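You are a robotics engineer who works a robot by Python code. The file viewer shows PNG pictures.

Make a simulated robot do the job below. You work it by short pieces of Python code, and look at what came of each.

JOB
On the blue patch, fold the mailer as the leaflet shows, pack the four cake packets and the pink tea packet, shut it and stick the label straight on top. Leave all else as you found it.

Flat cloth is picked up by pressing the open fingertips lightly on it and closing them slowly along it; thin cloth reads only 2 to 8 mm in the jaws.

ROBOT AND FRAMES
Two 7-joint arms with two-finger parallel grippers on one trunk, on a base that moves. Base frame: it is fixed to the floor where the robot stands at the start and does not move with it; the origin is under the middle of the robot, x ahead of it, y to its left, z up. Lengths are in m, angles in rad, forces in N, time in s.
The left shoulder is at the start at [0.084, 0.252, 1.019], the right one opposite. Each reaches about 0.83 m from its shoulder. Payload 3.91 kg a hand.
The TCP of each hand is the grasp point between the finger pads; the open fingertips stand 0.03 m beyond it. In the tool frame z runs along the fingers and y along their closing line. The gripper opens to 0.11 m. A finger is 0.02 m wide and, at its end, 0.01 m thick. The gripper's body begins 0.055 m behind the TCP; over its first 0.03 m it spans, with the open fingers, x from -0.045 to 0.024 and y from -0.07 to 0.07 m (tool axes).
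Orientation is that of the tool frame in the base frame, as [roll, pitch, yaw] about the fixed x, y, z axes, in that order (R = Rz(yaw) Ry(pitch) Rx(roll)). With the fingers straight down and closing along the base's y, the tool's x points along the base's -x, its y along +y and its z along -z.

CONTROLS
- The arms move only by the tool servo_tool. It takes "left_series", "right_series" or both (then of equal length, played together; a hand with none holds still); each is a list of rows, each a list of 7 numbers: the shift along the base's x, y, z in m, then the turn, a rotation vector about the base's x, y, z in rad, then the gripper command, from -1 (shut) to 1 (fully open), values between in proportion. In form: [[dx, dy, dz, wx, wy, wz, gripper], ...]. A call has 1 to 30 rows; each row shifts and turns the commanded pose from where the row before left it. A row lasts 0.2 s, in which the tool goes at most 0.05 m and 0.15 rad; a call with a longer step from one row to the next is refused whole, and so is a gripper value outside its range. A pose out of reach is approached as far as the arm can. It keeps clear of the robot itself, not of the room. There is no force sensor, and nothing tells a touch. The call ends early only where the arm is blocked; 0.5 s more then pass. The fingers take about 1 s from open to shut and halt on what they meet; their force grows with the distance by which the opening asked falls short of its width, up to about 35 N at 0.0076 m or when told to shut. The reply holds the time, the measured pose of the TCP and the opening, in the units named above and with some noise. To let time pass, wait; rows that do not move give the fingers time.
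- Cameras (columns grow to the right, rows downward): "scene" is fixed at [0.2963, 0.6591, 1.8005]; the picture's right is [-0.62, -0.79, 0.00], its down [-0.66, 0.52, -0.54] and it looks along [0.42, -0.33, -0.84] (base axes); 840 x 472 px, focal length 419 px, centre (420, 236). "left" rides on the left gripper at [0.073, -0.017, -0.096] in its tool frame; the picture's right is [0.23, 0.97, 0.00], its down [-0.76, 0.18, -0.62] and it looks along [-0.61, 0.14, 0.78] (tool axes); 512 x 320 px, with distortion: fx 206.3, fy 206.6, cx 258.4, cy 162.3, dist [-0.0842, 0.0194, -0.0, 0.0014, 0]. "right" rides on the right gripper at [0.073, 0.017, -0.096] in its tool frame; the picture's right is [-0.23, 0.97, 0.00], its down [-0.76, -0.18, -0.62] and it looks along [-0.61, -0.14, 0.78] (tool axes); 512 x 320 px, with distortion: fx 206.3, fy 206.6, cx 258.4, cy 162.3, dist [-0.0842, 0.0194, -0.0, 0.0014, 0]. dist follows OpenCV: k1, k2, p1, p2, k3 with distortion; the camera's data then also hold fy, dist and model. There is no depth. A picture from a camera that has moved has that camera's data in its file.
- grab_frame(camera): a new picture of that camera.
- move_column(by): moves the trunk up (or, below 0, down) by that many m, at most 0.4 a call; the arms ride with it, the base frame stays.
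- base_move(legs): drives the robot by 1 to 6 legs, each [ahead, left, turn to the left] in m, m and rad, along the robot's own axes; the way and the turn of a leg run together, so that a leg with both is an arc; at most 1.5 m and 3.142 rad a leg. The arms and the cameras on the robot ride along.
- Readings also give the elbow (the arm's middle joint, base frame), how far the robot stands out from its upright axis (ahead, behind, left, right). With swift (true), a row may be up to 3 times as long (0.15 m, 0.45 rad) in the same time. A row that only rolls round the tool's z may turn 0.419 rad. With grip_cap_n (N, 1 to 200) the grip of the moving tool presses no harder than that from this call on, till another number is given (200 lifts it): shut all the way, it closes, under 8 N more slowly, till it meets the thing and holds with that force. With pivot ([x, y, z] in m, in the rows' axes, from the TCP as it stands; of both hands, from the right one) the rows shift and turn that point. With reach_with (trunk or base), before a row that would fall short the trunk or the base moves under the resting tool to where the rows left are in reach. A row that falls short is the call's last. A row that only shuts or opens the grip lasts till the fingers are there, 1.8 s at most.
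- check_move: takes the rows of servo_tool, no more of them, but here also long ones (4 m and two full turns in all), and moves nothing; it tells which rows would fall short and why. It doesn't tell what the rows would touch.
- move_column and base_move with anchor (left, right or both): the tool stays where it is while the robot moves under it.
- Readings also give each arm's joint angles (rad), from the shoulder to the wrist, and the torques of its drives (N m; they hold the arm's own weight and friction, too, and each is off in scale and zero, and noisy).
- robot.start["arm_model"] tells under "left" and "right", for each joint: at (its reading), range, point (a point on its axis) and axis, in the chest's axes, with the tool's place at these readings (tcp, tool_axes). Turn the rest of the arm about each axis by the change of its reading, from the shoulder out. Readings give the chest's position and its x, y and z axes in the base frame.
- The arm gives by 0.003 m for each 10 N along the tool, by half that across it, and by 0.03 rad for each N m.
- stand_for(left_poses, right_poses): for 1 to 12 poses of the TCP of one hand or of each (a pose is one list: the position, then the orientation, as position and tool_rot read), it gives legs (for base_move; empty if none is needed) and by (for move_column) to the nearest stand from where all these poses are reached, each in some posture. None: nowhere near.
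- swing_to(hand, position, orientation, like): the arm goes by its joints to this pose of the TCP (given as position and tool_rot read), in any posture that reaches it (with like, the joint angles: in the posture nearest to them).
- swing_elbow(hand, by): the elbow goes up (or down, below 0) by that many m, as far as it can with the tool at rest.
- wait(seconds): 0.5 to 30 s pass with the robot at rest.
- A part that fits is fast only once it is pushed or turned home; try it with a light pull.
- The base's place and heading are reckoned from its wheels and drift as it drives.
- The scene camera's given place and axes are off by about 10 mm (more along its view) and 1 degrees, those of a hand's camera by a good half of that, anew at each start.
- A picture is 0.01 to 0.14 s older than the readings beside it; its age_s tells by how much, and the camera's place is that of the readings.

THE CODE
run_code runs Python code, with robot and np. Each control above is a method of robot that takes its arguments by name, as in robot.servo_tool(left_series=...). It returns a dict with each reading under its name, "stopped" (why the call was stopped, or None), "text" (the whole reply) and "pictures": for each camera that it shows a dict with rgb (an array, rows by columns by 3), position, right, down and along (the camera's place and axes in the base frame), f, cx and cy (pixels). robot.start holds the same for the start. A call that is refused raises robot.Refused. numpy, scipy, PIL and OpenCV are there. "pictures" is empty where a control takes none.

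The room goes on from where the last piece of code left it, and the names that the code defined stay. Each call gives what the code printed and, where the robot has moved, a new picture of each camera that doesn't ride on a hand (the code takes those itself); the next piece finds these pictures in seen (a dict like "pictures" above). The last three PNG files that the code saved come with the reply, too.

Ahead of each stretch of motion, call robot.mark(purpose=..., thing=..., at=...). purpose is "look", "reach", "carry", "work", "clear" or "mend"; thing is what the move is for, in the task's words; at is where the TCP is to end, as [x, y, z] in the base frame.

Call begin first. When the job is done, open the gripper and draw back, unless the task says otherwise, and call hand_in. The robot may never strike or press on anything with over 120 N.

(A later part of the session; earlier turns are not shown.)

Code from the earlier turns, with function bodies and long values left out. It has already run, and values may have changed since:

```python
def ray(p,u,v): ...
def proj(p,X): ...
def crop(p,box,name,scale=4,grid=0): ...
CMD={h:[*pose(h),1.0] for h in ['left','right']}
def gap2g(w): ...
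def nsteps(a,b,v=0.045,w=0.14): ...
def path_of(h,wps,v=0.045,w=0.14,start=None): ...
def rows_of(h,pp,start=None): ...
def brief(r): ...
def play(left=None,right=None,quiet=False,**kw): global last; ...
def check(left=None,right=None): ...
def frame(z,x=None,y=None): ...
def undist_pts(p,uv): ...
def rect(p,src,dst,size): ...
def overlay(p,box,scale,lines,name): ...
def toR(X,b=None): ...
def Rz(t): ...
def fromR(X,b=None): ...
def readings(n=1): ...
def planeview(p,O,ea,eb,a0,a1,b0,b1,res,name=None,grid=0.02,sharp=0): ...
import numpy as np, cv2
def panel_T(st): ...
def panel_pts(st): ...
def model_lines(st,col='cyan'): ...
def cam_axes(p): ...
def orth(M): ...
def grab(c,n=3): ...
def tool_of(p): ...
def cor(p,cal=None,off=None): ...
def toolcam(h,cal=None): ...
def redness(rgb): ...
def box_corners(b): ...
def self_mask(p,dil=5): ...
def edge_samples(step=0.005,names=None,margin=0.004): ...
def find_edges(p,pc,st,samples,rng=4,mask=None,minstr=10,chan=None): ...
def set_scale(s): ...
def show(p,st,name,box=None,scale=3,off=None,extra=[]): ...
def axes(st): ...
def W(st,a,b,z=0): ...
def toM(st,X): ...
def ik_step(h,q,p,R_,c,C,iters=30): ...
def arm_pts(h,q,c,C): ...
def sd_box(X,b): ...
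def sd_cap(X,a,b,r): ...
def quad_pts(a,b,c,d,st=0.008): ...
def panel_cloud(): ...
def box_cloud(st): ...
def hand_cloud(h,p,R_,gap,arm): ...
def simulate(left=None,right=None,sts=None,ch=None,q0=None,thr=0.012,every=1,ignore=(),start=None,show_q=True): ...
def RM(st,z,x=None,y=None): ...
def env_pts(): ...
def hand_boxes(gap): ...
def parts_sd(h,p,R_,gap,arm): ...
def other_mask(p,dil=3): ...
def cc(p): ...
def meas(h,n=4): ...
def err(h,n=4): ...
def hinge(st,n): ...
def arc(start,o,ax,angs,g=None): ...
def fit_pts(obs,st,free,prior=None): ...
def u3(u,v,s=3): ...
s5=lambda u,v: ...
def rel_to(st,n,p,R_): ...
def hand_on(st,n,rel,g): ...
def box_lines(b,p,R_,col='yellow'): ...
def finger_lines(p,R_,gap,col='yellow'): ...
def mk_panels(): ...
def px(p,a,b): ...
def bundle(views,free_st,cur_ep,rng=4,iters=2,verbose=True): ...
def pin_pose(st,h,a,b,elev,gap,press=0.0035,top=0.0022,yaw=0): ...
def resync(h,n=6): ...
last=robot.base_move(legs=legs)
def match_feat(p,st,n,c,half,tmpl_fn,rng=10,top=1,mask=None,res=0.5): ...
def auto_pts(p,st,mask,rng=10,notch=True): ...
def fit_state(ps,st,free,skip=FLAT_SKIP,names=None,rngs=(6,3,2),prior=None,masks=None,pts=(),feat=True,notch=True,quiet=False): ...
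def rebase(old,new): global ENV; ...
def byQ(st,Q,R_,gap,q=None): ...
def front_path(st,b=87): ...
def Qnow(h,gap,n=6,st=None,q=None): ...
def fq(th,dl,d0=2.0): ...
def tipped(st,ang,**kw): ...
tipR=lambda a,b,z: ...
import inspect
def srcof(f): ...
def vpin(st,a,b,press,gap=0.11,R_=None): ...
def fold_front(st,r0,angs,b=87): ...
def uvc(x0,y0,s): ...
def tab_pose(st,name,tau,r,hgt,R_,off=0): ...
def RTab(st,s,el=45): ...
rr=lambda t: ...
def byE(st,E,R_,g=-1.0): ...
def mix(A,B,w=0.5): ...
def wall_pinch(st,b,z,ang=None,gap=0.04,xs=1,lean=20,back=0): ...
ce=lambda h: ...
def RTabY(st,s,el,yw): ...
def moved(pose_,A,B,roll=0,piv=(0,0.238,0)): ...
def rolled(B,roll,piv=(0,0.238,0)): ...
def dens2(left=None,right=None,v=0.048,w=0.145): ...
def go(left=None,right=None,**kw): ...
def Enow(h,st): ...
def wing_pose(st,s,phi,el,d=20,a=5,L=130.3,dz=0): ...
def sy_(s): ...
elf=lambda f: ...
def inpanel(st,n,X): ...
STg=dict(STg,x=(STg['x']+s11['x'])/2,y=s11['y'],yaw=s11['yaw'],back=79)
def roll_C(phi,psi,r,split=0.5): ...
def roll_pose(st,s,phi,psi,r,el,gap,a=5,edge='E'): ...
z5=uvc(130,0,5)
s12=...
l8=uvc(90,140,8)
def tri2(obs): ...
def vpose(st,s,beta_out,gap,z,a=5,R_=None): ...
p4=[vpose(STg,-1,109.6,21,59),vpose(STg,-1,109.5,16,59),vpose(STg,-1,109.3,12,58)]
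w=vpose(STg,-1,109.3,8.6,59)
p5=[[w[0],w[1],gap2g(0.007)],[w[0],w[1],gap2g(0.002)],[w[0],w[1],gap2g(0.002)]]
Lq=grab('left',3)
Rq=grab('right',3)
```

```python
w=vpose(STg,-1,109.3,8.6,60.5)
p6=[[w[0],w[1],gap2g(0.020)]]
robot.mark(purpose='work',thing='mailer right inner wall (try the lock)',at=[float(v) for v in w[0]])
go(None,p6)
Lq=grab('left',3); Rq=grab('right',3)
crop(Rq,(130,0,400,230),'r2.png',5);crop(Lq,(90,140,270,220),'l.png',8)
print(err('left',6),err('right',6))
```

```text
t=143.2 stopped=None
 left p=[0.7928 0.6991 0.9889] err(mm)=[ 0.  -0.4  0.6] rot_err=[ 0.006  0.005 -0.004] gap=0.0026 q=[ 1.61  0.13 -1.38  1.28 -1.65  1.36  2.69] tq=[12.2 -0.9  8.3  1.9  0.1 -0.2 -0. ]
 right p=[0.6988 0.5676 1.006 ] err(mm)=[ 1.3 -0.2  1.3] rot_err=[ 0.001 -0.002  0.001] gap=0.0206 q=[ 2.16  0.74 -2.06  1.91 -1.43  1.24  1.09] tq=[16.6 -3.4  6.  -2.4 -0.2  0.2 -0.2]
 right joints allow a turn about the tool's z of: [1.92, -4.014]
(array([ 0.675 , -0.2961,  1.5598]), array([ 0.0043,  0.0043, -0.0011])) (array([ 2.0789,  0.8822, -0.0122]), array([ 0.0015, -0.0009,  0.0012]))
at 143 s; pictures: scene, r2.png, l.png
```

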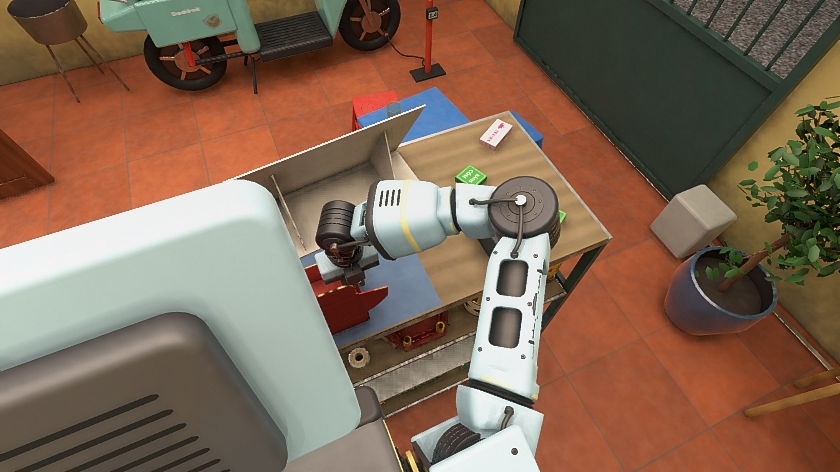

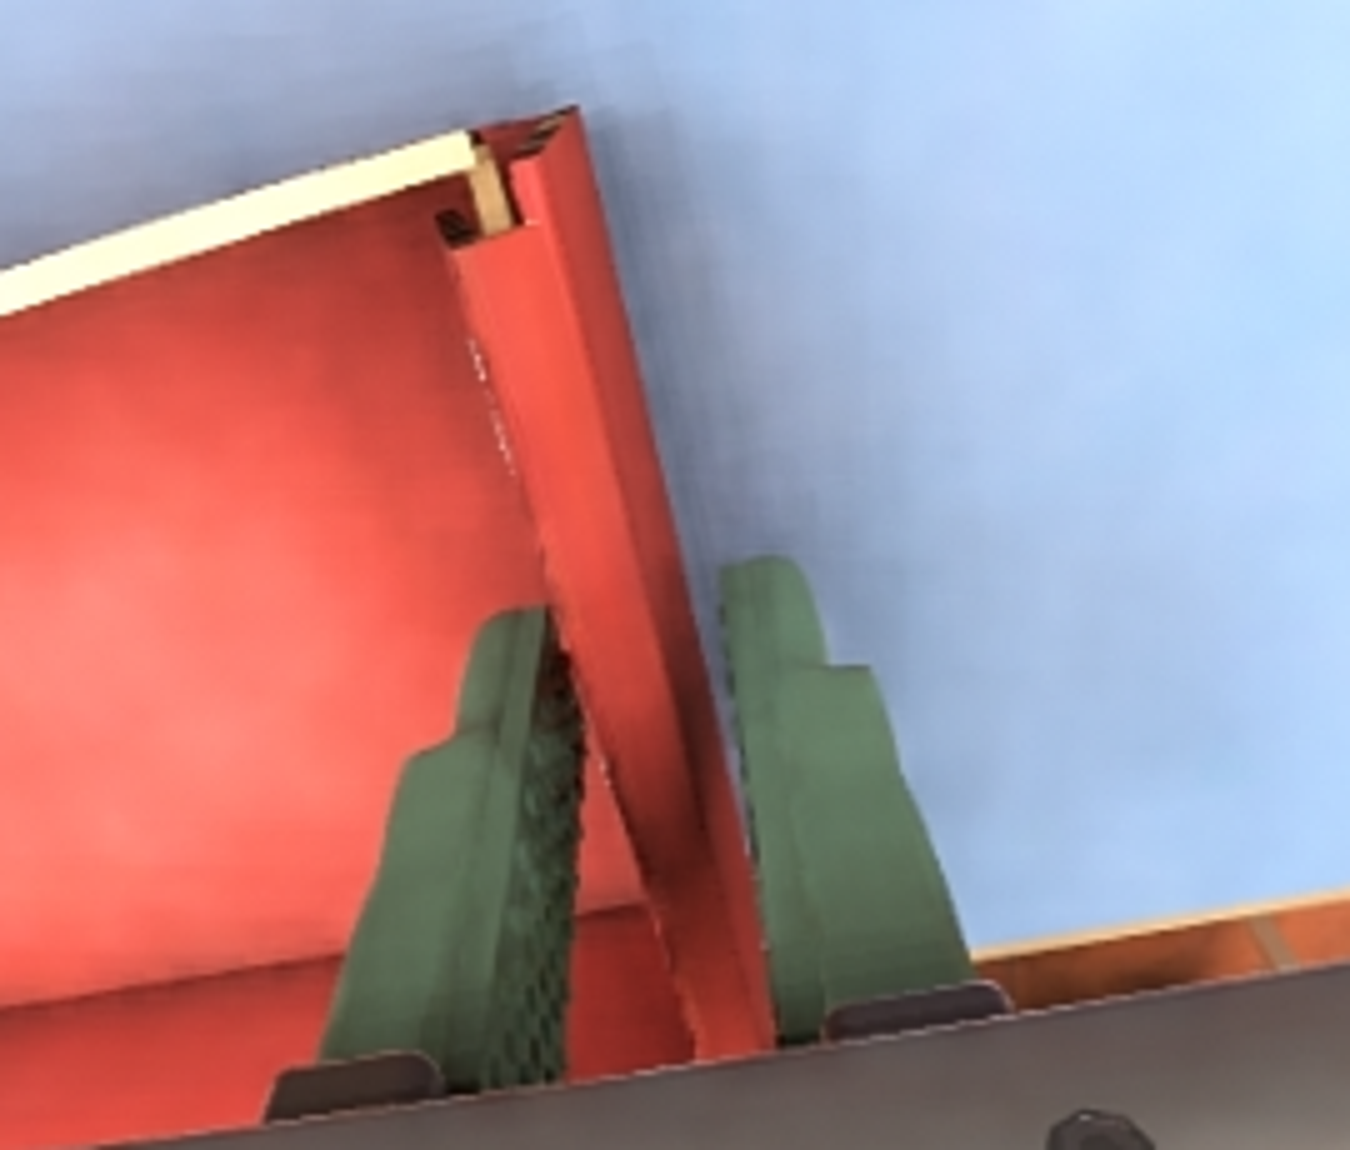

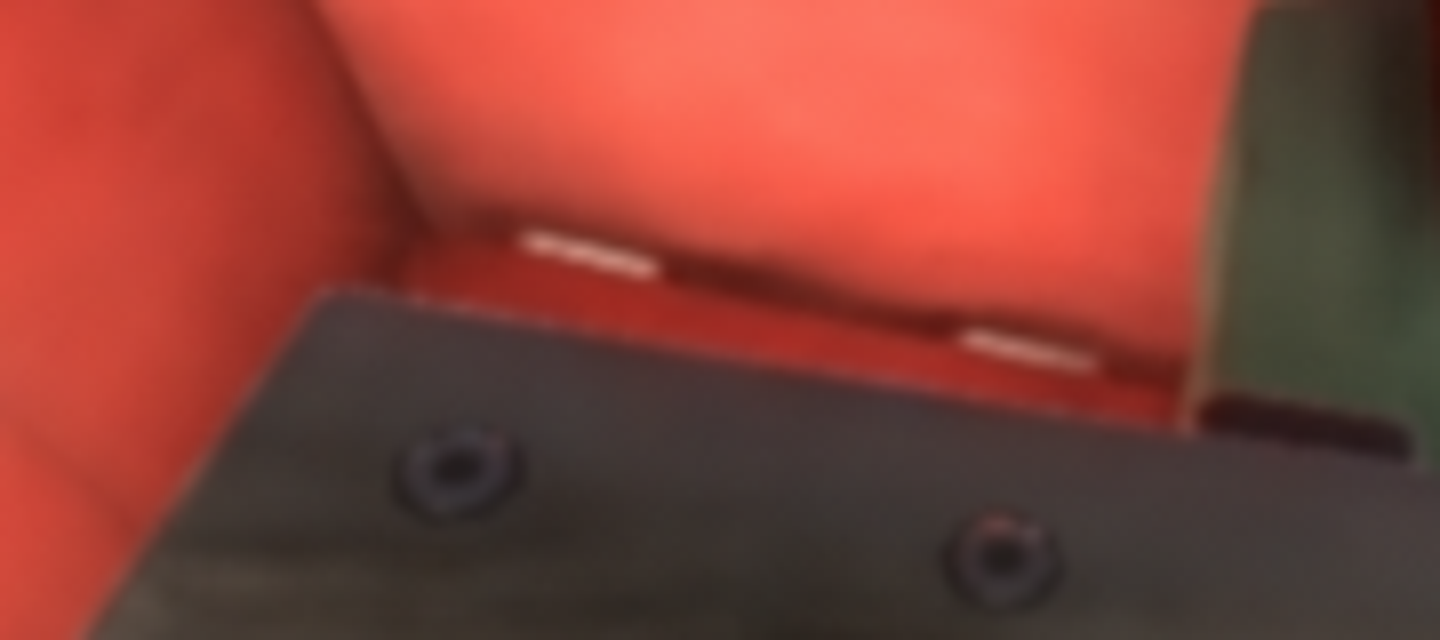

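```python
for l_,r_ in [((960,335),(514,475)),((1098,363),(472,340))]:
    X,e=tri2([(Lq,l8(*l_)),(Rq,z5(*r_))]);print(np.round(toM(s12,X)*1000,1),e)
Lq=grab('left',8); Rq=grab('right',8); Sq=grab('scene',8)
s1=dict(s12,outR=88.5,spR=80,inR=90)
show(Rq,s1,'r.png',scale=3);show(Lq,s1,'l.png',scale=3); crop(Sq,(300,240,400,350),'s.png',9)
p_,R__=meas('right',8)
for sg in [1,-1]: print(np.round(toM(s12,p_+R__@np.array([0,sg*0.0103,0.03]))*1000,1))
```

```text
[ 25.7 -90.5   8.1] [0.6, 0.6]
[ 46.  -90.5   8.2] [1.0, 1.0]
[   7.6 -115.6   30.5]
[  7.6 -95.   30.5]
at 143 s; pictures: r.png, l.png, s.png
```

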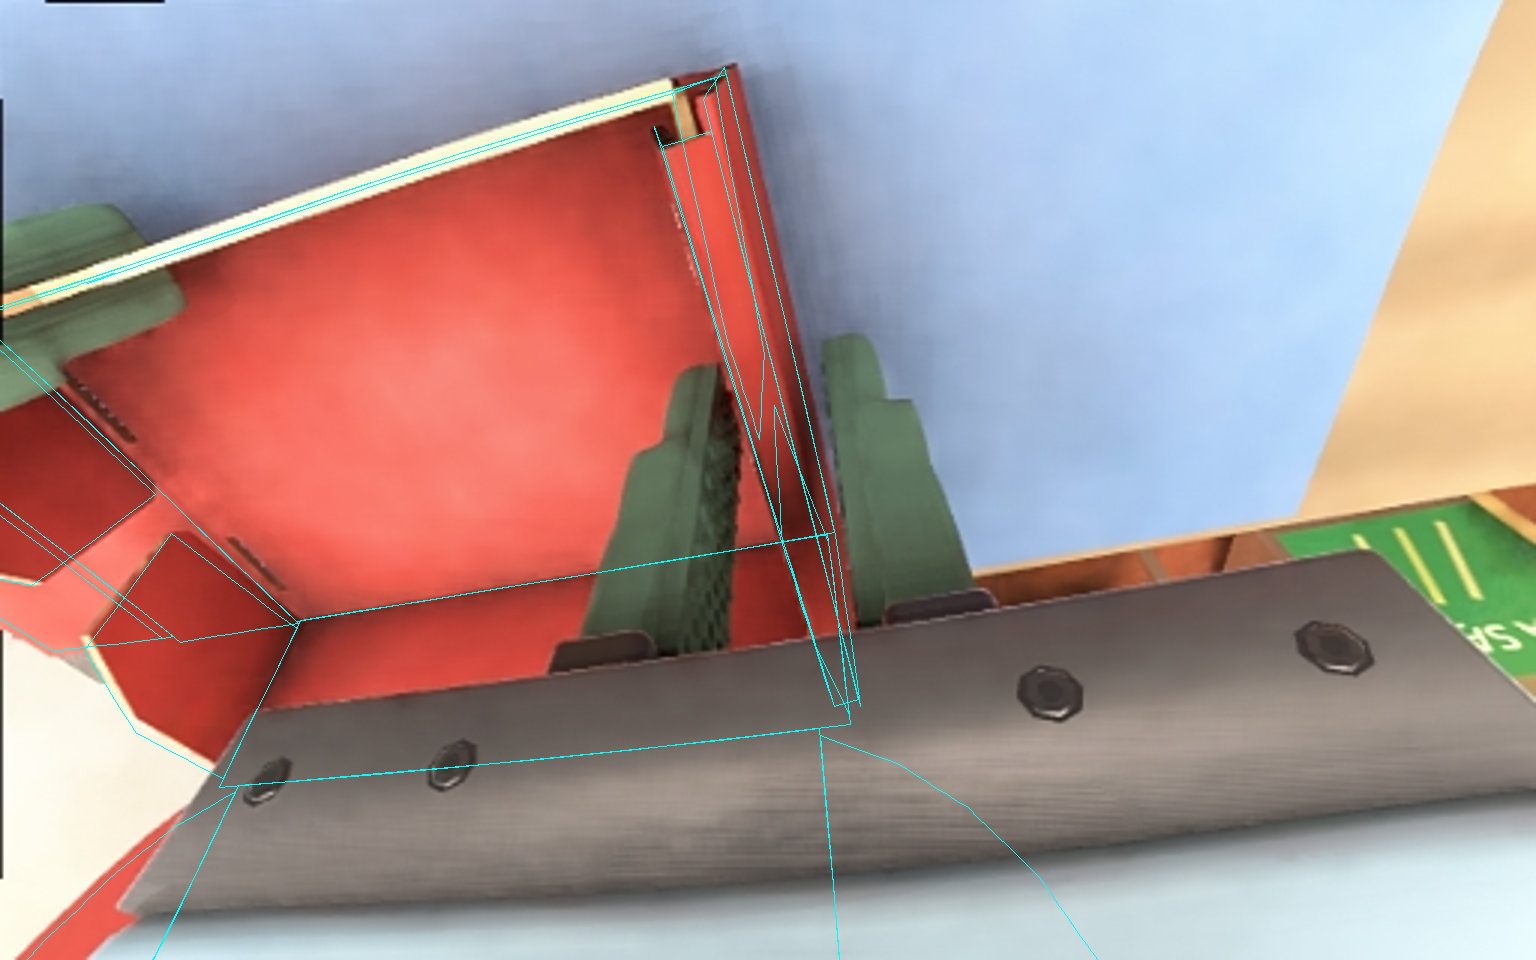

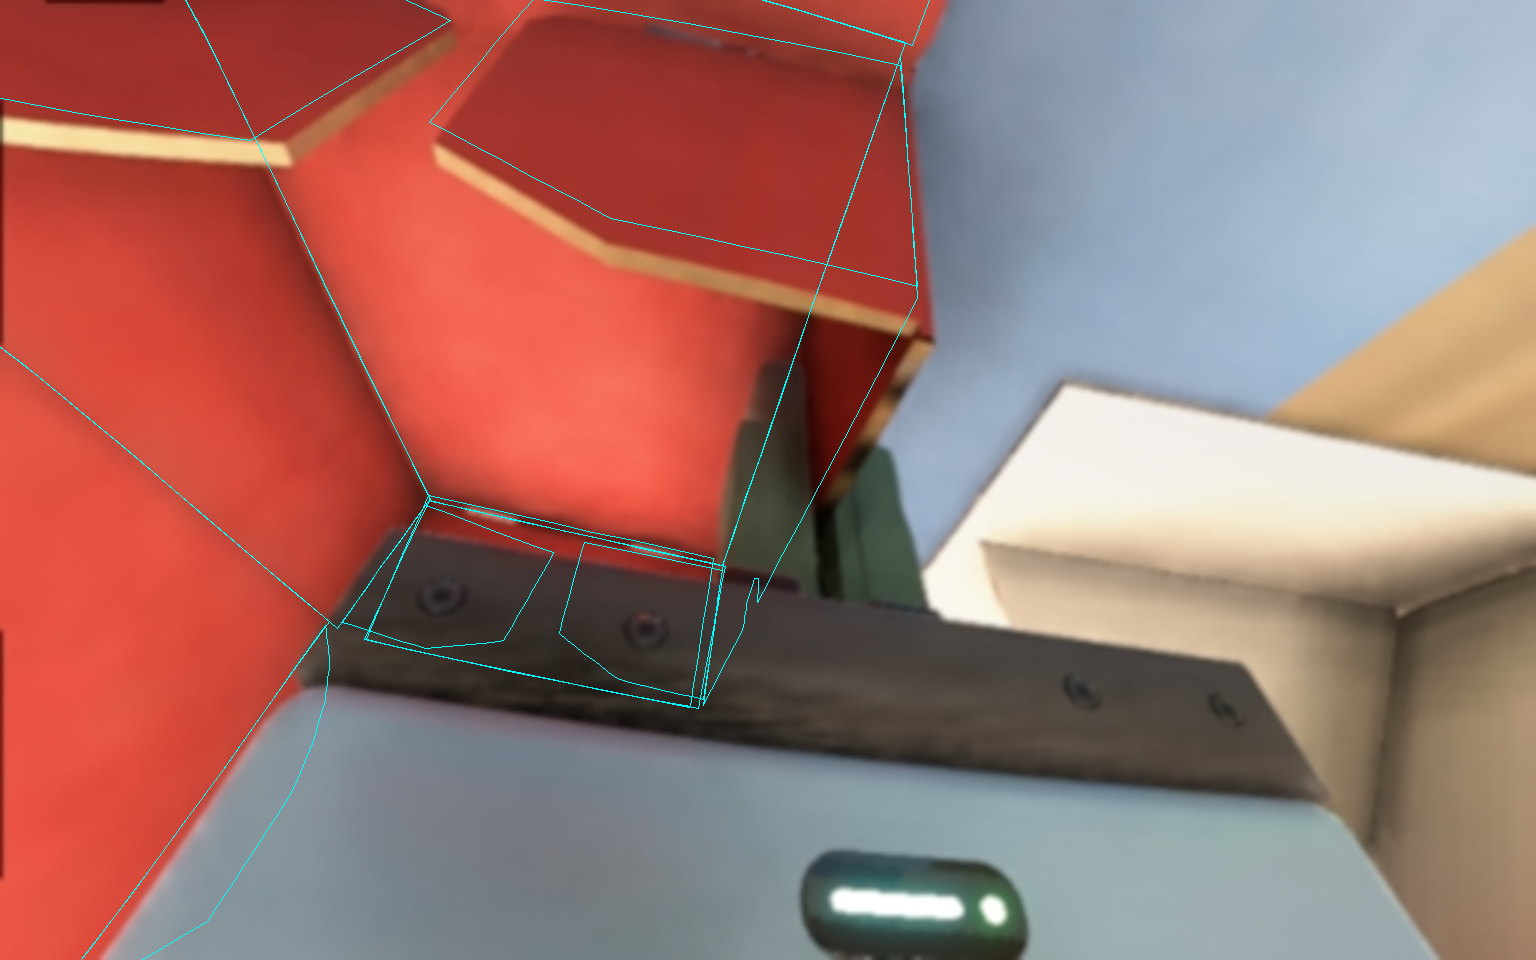

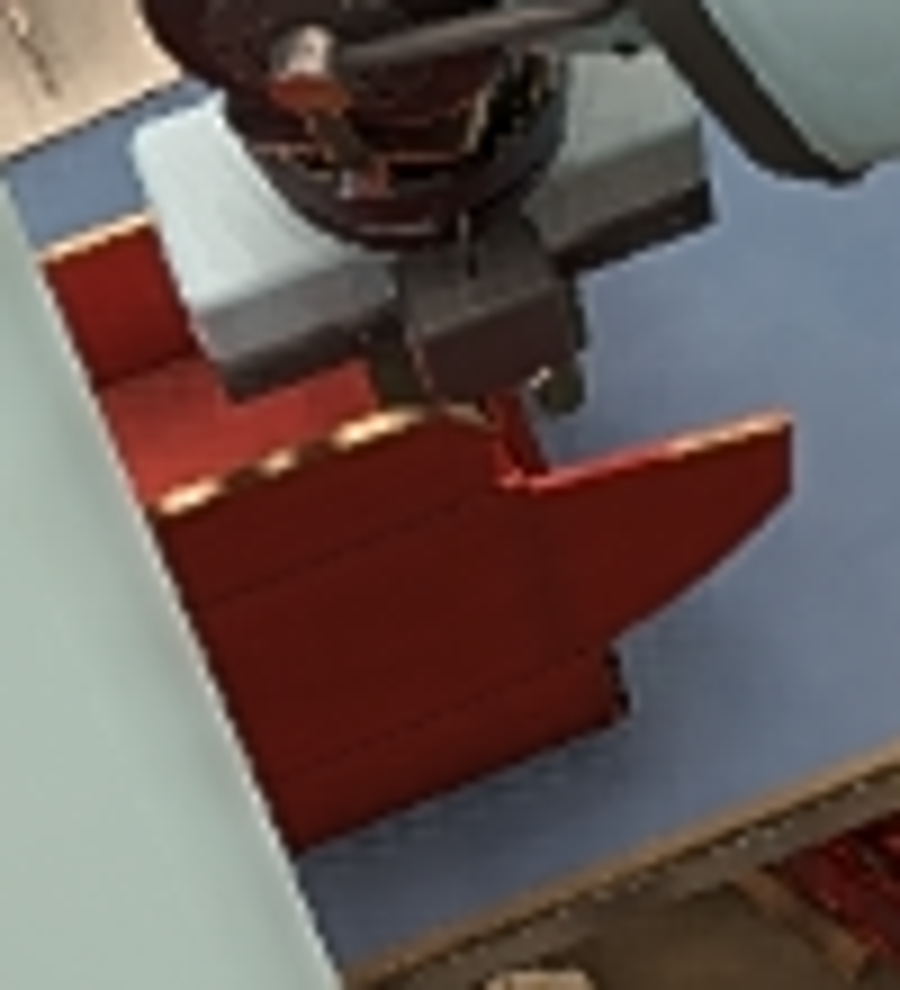

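```python
pc=cc(Rq);pc2=dict(pc,position=np.array(pc['position'])+[0.0013,0,0.0007])
for o_,sp_,in_ in [(88.5,85,85),(89.5,90,84),(89.5,90,87),(89.5,90,90),(89.5,90,93)]:
    T=panel_T(dict(s12,z=s12['zz'],outR=o_,spR=sp_,inR=in_))
    f_=lambda n,a,b,z:np.round((proj(pc2 if o_>89 else pc,T[n][0]@np.array([a,b,z])/1000+T[n][1])[0]+0.5-[130,0])*5)
    print(o_,sp_,in_,'top',f_('inR',63.2,-177.5,-1.1),'bot in',f_('inR',60.3,-238,-1.1),'bot pocket',f_('inR',60.3,-238,1.1),'outer top',f_('outR',66.8,-171.1,-1.1),'edge',np.round(toM(s12,T['inR'][0]@np.array([0,-238,0])/1000+T['inR'][1])*1000,1))
crop(Rq,(200,10,260,70),'r2.png',16)
Lq=grab('left',16);crop(Lq,(135,160,245,200),'l.png',13)
```

```text
88.5 85 85 top [439. 247.] bot in [432. 213.] bot pocket [449. 208.] outer top [537. 163.] edge [ -0.  -90.9   5. ]
89.5 90 84 top [437. 264.] bot in [471. 212.] bot pocket [487. 207.] outer top [532. 184.] edge [ -0.  -95.    3.6]
89.5 90 87 top [437. 264.] bot in [495. 205.] bot pocket [511. 200.] outer top [532. 184.] edge [ -0.  -98.1   3.3]
89.5 90 90 top [437. 264.] bot in [519. 198.] bot pocket [536. 193.] outer top [532. 184.] edge [   0.  -101.3    3.2]
89.5 90 93 top [438. 264.] bot in [543. 191.] bot pocket [560. 187.] outer top [532. 184.] edge [   0.  -104.5    3.2]
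at 143 s; pictures: r2.png, l.png
```

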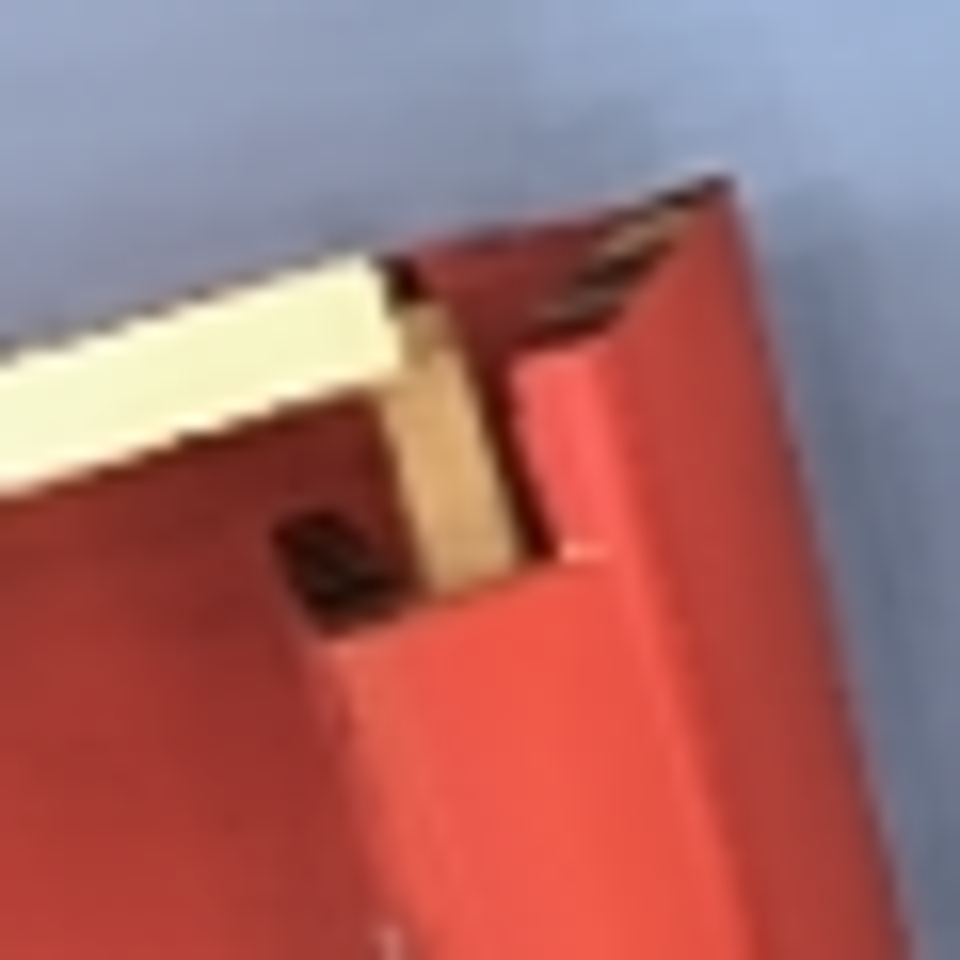

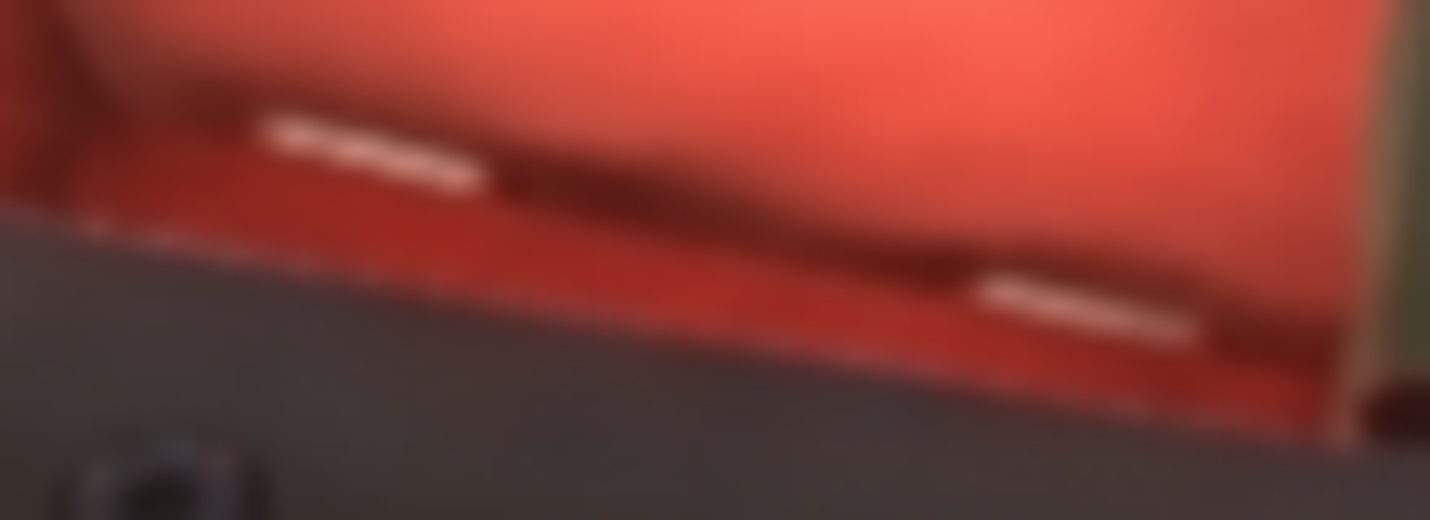

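```python
resync('right')
Rt=RTab(STg,-1,91.5)
def vp(beta,z,g,R_): return [W(s12,0.005,-beta/1000,z/1000),R_,g]
p7=[vp(106.5,54,gap2g(0.020),RTab(STg,-1,90.5)),vp(107.5,48,gap2g(0.020),RTab(STg,-1,91)),vp(106.5,44,gap2g(0.014),Rt),vp(105.2,41,gap2g(0.007),Rt),vp(104.9,38.5,-1.0,Rt),vp(104.9,37,-1.0,Rt)]
robot.mark(purpose='mend',thing='mailer right inner wall (press it home)',at=[float(v) for v in p7[-1][0]])
go(None,p7)
Lq=grab('left',8); Rq=grab('right',4)
crop(Rq,(130,0,400,230),'r2.png',5);crop(Lq,(135,160,245,200),'l.png',13)
print(err('left',6),err('right',6))
```

```text
t=144.7 stopped=None
 left p=[0.7921 0.6987 0.9888] err(mm)=[-0.7 -0.8  0.5] rot_err=[0.005 0.003 0.001] gap=0.0026 q=[ 1.6   0.13 -1.38  1.28 -1.65  1.36  2.69] tq=[11.9 -0.9  7.2  1.6  0.6  0.2  0. ]
 right p=[0.6958 0.5676 0.9894] err(mm)=[-1.4 -2.1  8.2] rot_err=[ 0.015 -0.005  0.002] gap=0.0082 q=[ 2.13  0.72 -2.08  1.9  -1.47  1.22  1.1 ] tq=[10.8 -2.7  2.7 -2.2 -0.8 -0.2 -0.2]
 right joints allow a turn about the tool's z of: [1.92, -4.014]
(array([ 1.0292, -0.1306,  0.6253]), array([ 0.0054,  0.0019, -0.0002])) (array([-1.2913, -1.052 ,  6.6225]), array([ 0.0173, -0.0046,  0.0033]))
at 145 s; pictures: scene, r2.png, l.png
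```

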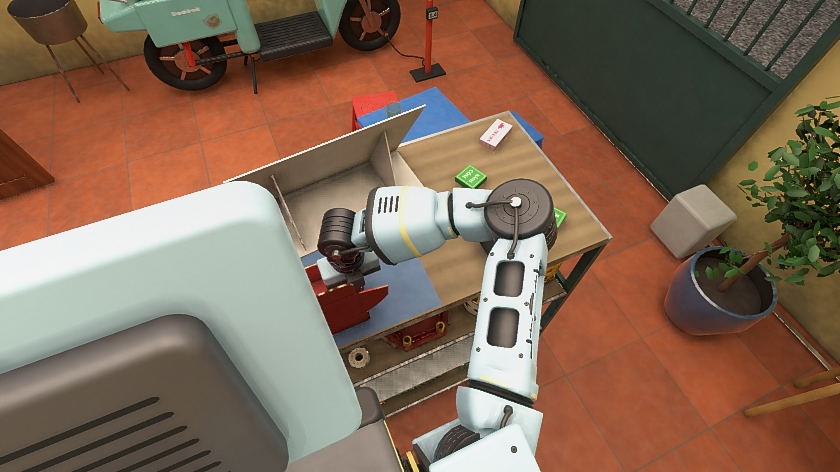

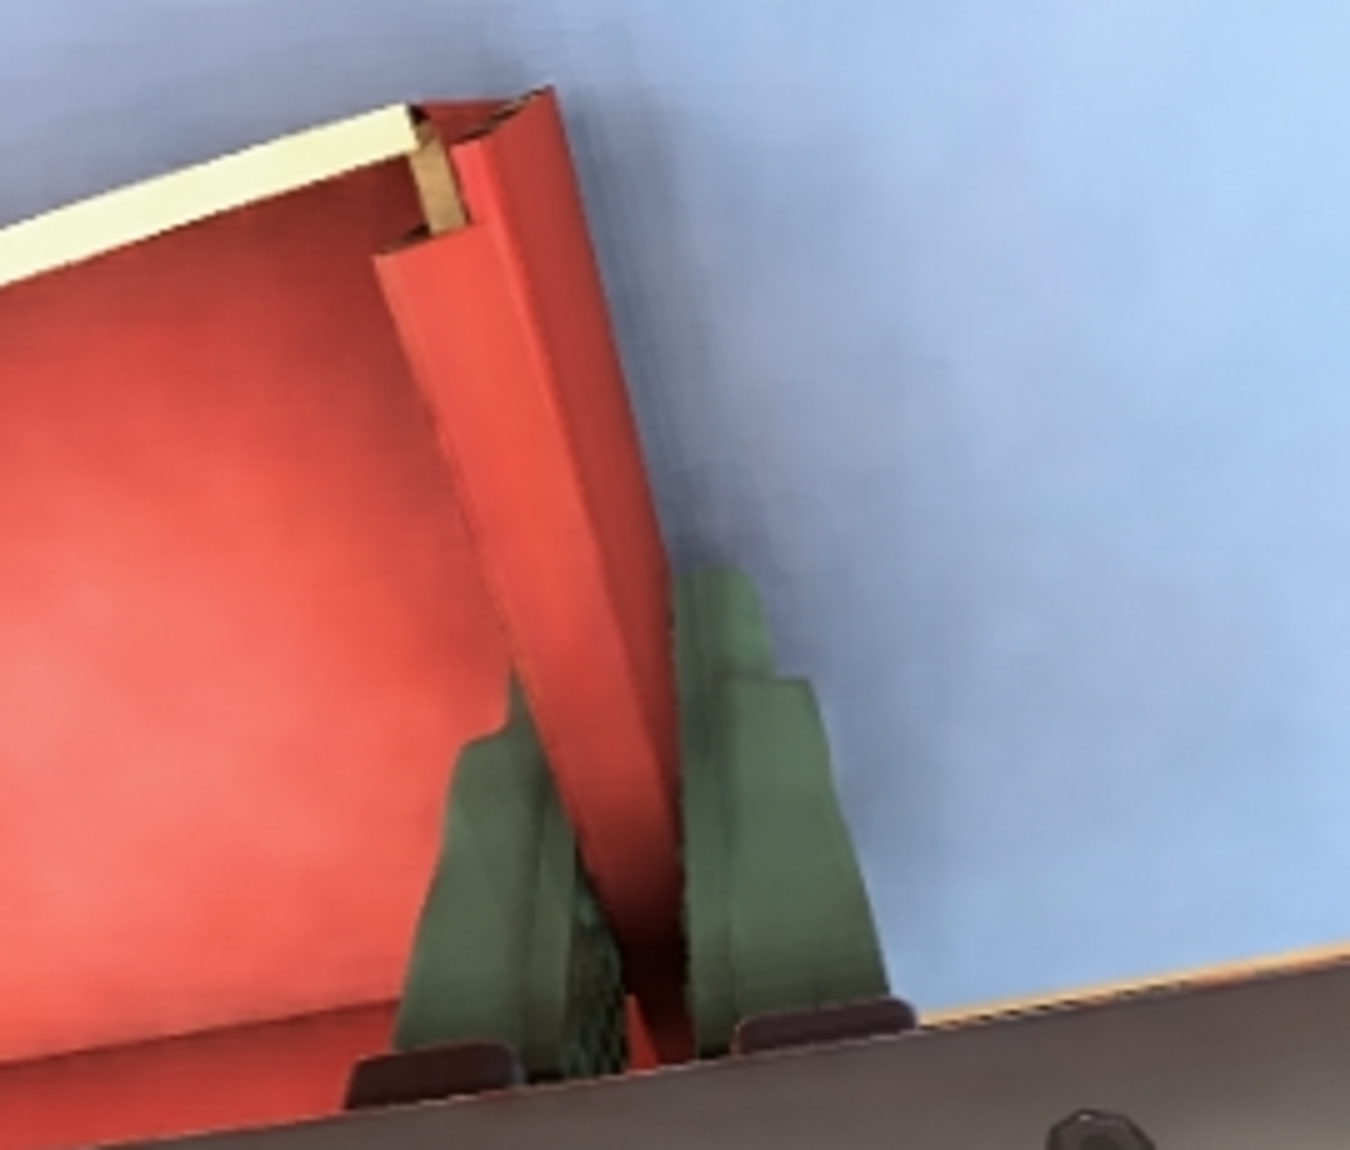

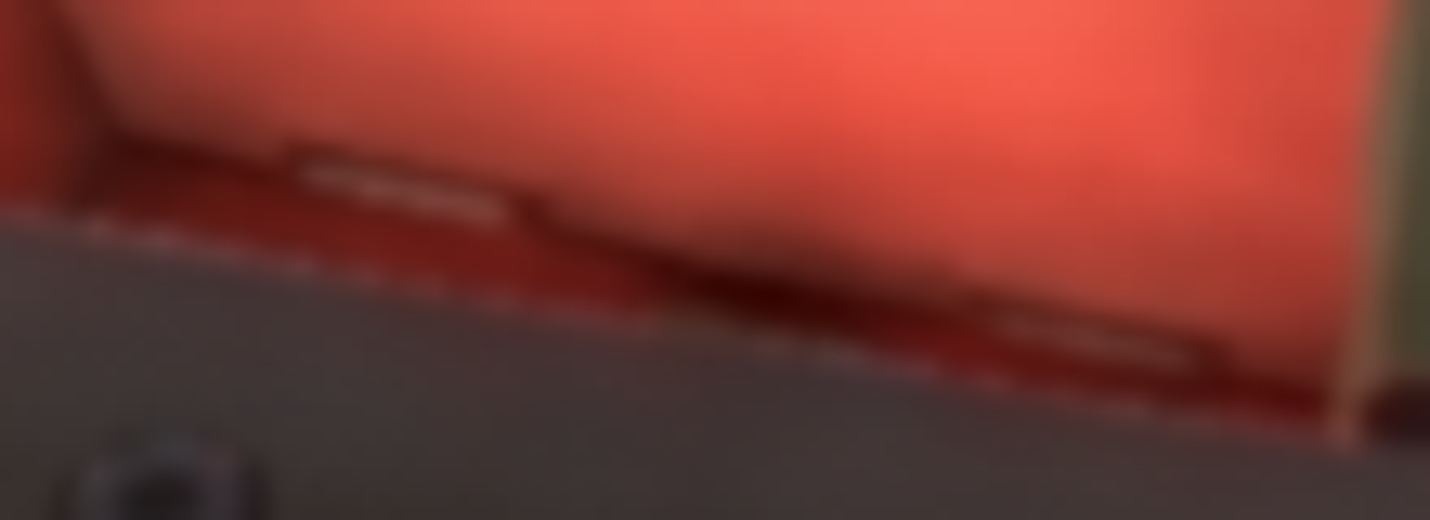

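```python
p8=[vp(105,40,gap2g(0.016),RTab(STg,-1,90.5))]
robot.mark(purpose='work',thing='mailer right inner wall (try the lock)',at=[float(v) for v in p8[-1][0]])
go(None,p8+p8)
Lq=grab('left',8); Rq=grab('right',4)
crop(Rq,(130,0,400,230),'r2.png',5);crop(Lq,(135,160,245,200),'l.png',13)
print(err('left',6),err('right',6))
```

```text
t=145.6 stopped=None
 left p=[0.7921 0.6987 0.9889] err(mm)=[-0.7 -0.8  0.6] rot_err=[ 0.004  0.006 -0.001] gap=0.0026 q=[ 1.6   0.13 -1.38  1.28 -1.65  1.36  2.69] tq=[12.5 -0.4  7.7  2.   0.  -0.1 -0.1]
 right p=[0.6963 0.5677 0.9862] err(mm)=[-0.9 -1.9  2. ] rot_err=[-0.    -0.001 -0.006] gap=0.0166 q=[ 2.12  0.72 -2.08  1.91 -1.48  1.21  1.11] tq=[17.6 -3.5  6.3 -2.4 -0.1  0.2 -0.2]
 right joints allow a turn about the tool's z of: [1.92, -4.014]
(array([ 0.3929, -0.8344,  1.4158]), array([ 0.0038,  0.0054, -0.0003])) (array([ 0.2932, -0.7778,  1.132 ]), array([ 0.0001, -0.0019, -0.0042]))
at 146 s; pictures: scene, r2.png, l.png
```

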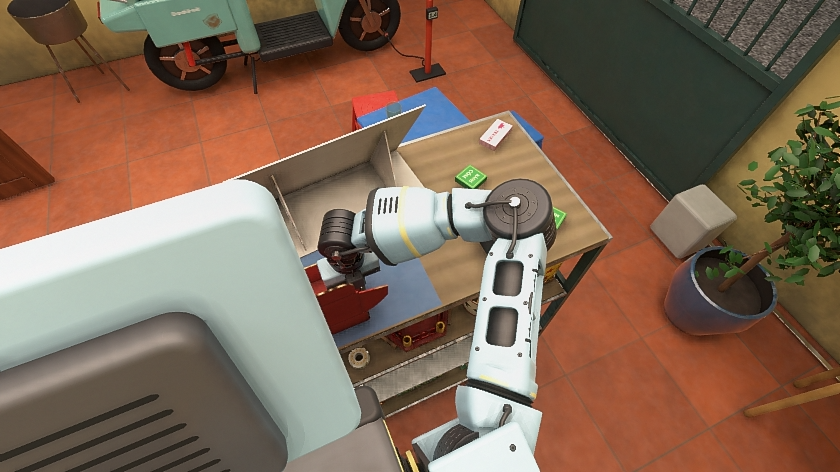

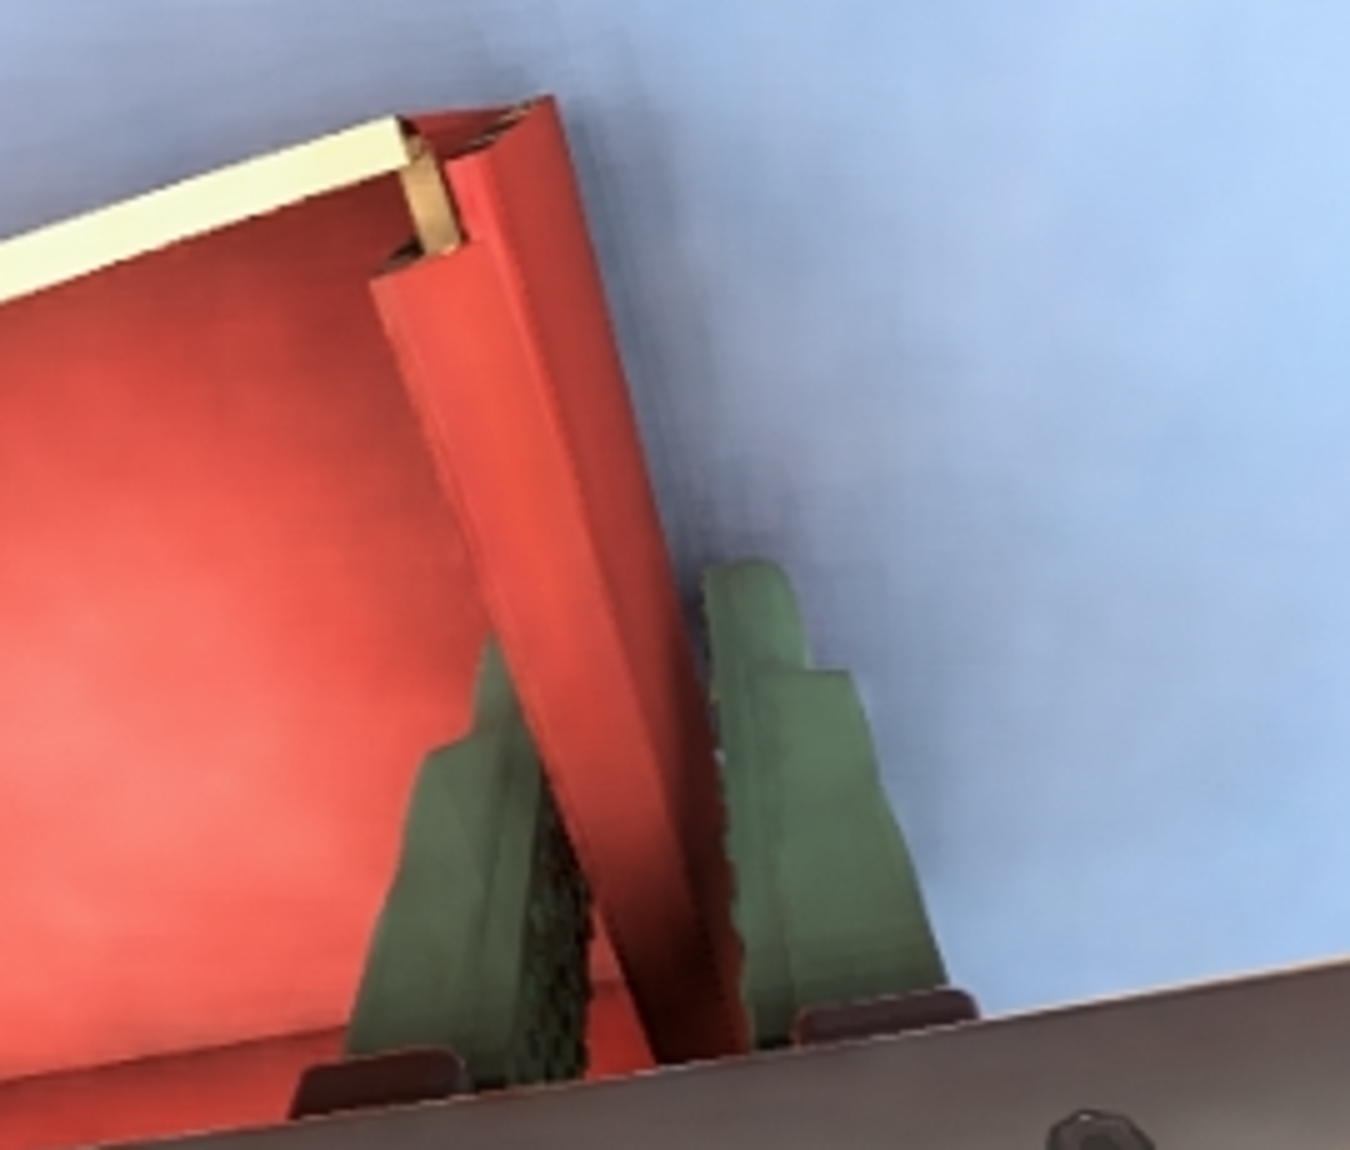

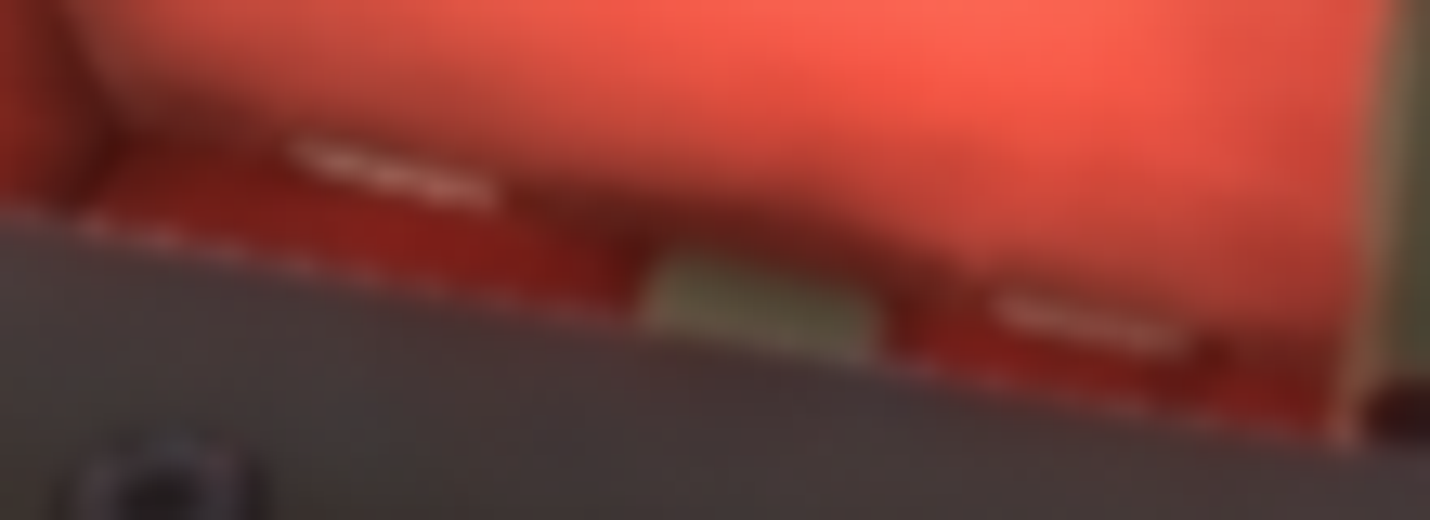

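```python
KEEP={'open16':(Lq,Rq)}
p8=[vp(104,41,gap2g(0.026),RTab(STg,-1,90.5))]
robot.mark(purpose='work',thing='mailer right inner wall (try the lock)',at=[float(v) for v in p8[-1][0]])
go(None,p8+p8)
Lq=grab('left',8); Rq=grab('right',4);Sq=grab('scene',4)
KEEP['open26']=(Lq,Rq)
crop(Rq,(130,0,400,230),'r2.png',5);crop(Lq,(135,160,245,200),'l.png',13)
show(Lq,dict(STg,back=84,outR=89,spR=88,inR=88),'l2.png',scale=2)
print(err('left',6),err('right',6))
```

```text
t=146.4 stopped=None
 left p=[0.7921 0.6986 0.9888] err(mm)=[-0.7 -0.9  0.5] rot_err=[0.007 0.004 0.   ] gap=0.0026 q=[ 1.61  0.13 -1.38  1.28 -1.65  1.36  2.69] tq=[12.  -0.4  8.1  1.2  0.2 -0.  -0.1]
 right p=[0.6965 0.5697 0.9863] err(mm)=[-0.9 -0.9  1.1] rot_err=[-0.    -0.001 -0.006] gap=0.0255 q=[ 2.12  0.72 -2.08  1.9  -1.48  1.21  1.12] tq=[17.7 -3.   7.  -2.3 -0.1  0.1 -0.1]
 right joints allow a turn about the tool's z of: [1.92, -4.014]
(array([ 0.1467, -0.6484,  1.1772]), array([ 0.005 ,  0.003 , -0.0013])) (array([-0.5356, -0.7693,  0.6304]), array([ 0.0006, -0.0006, -0.0047]))
at 146 s; pictures: scene, r2.png, l.png, l2.png
```

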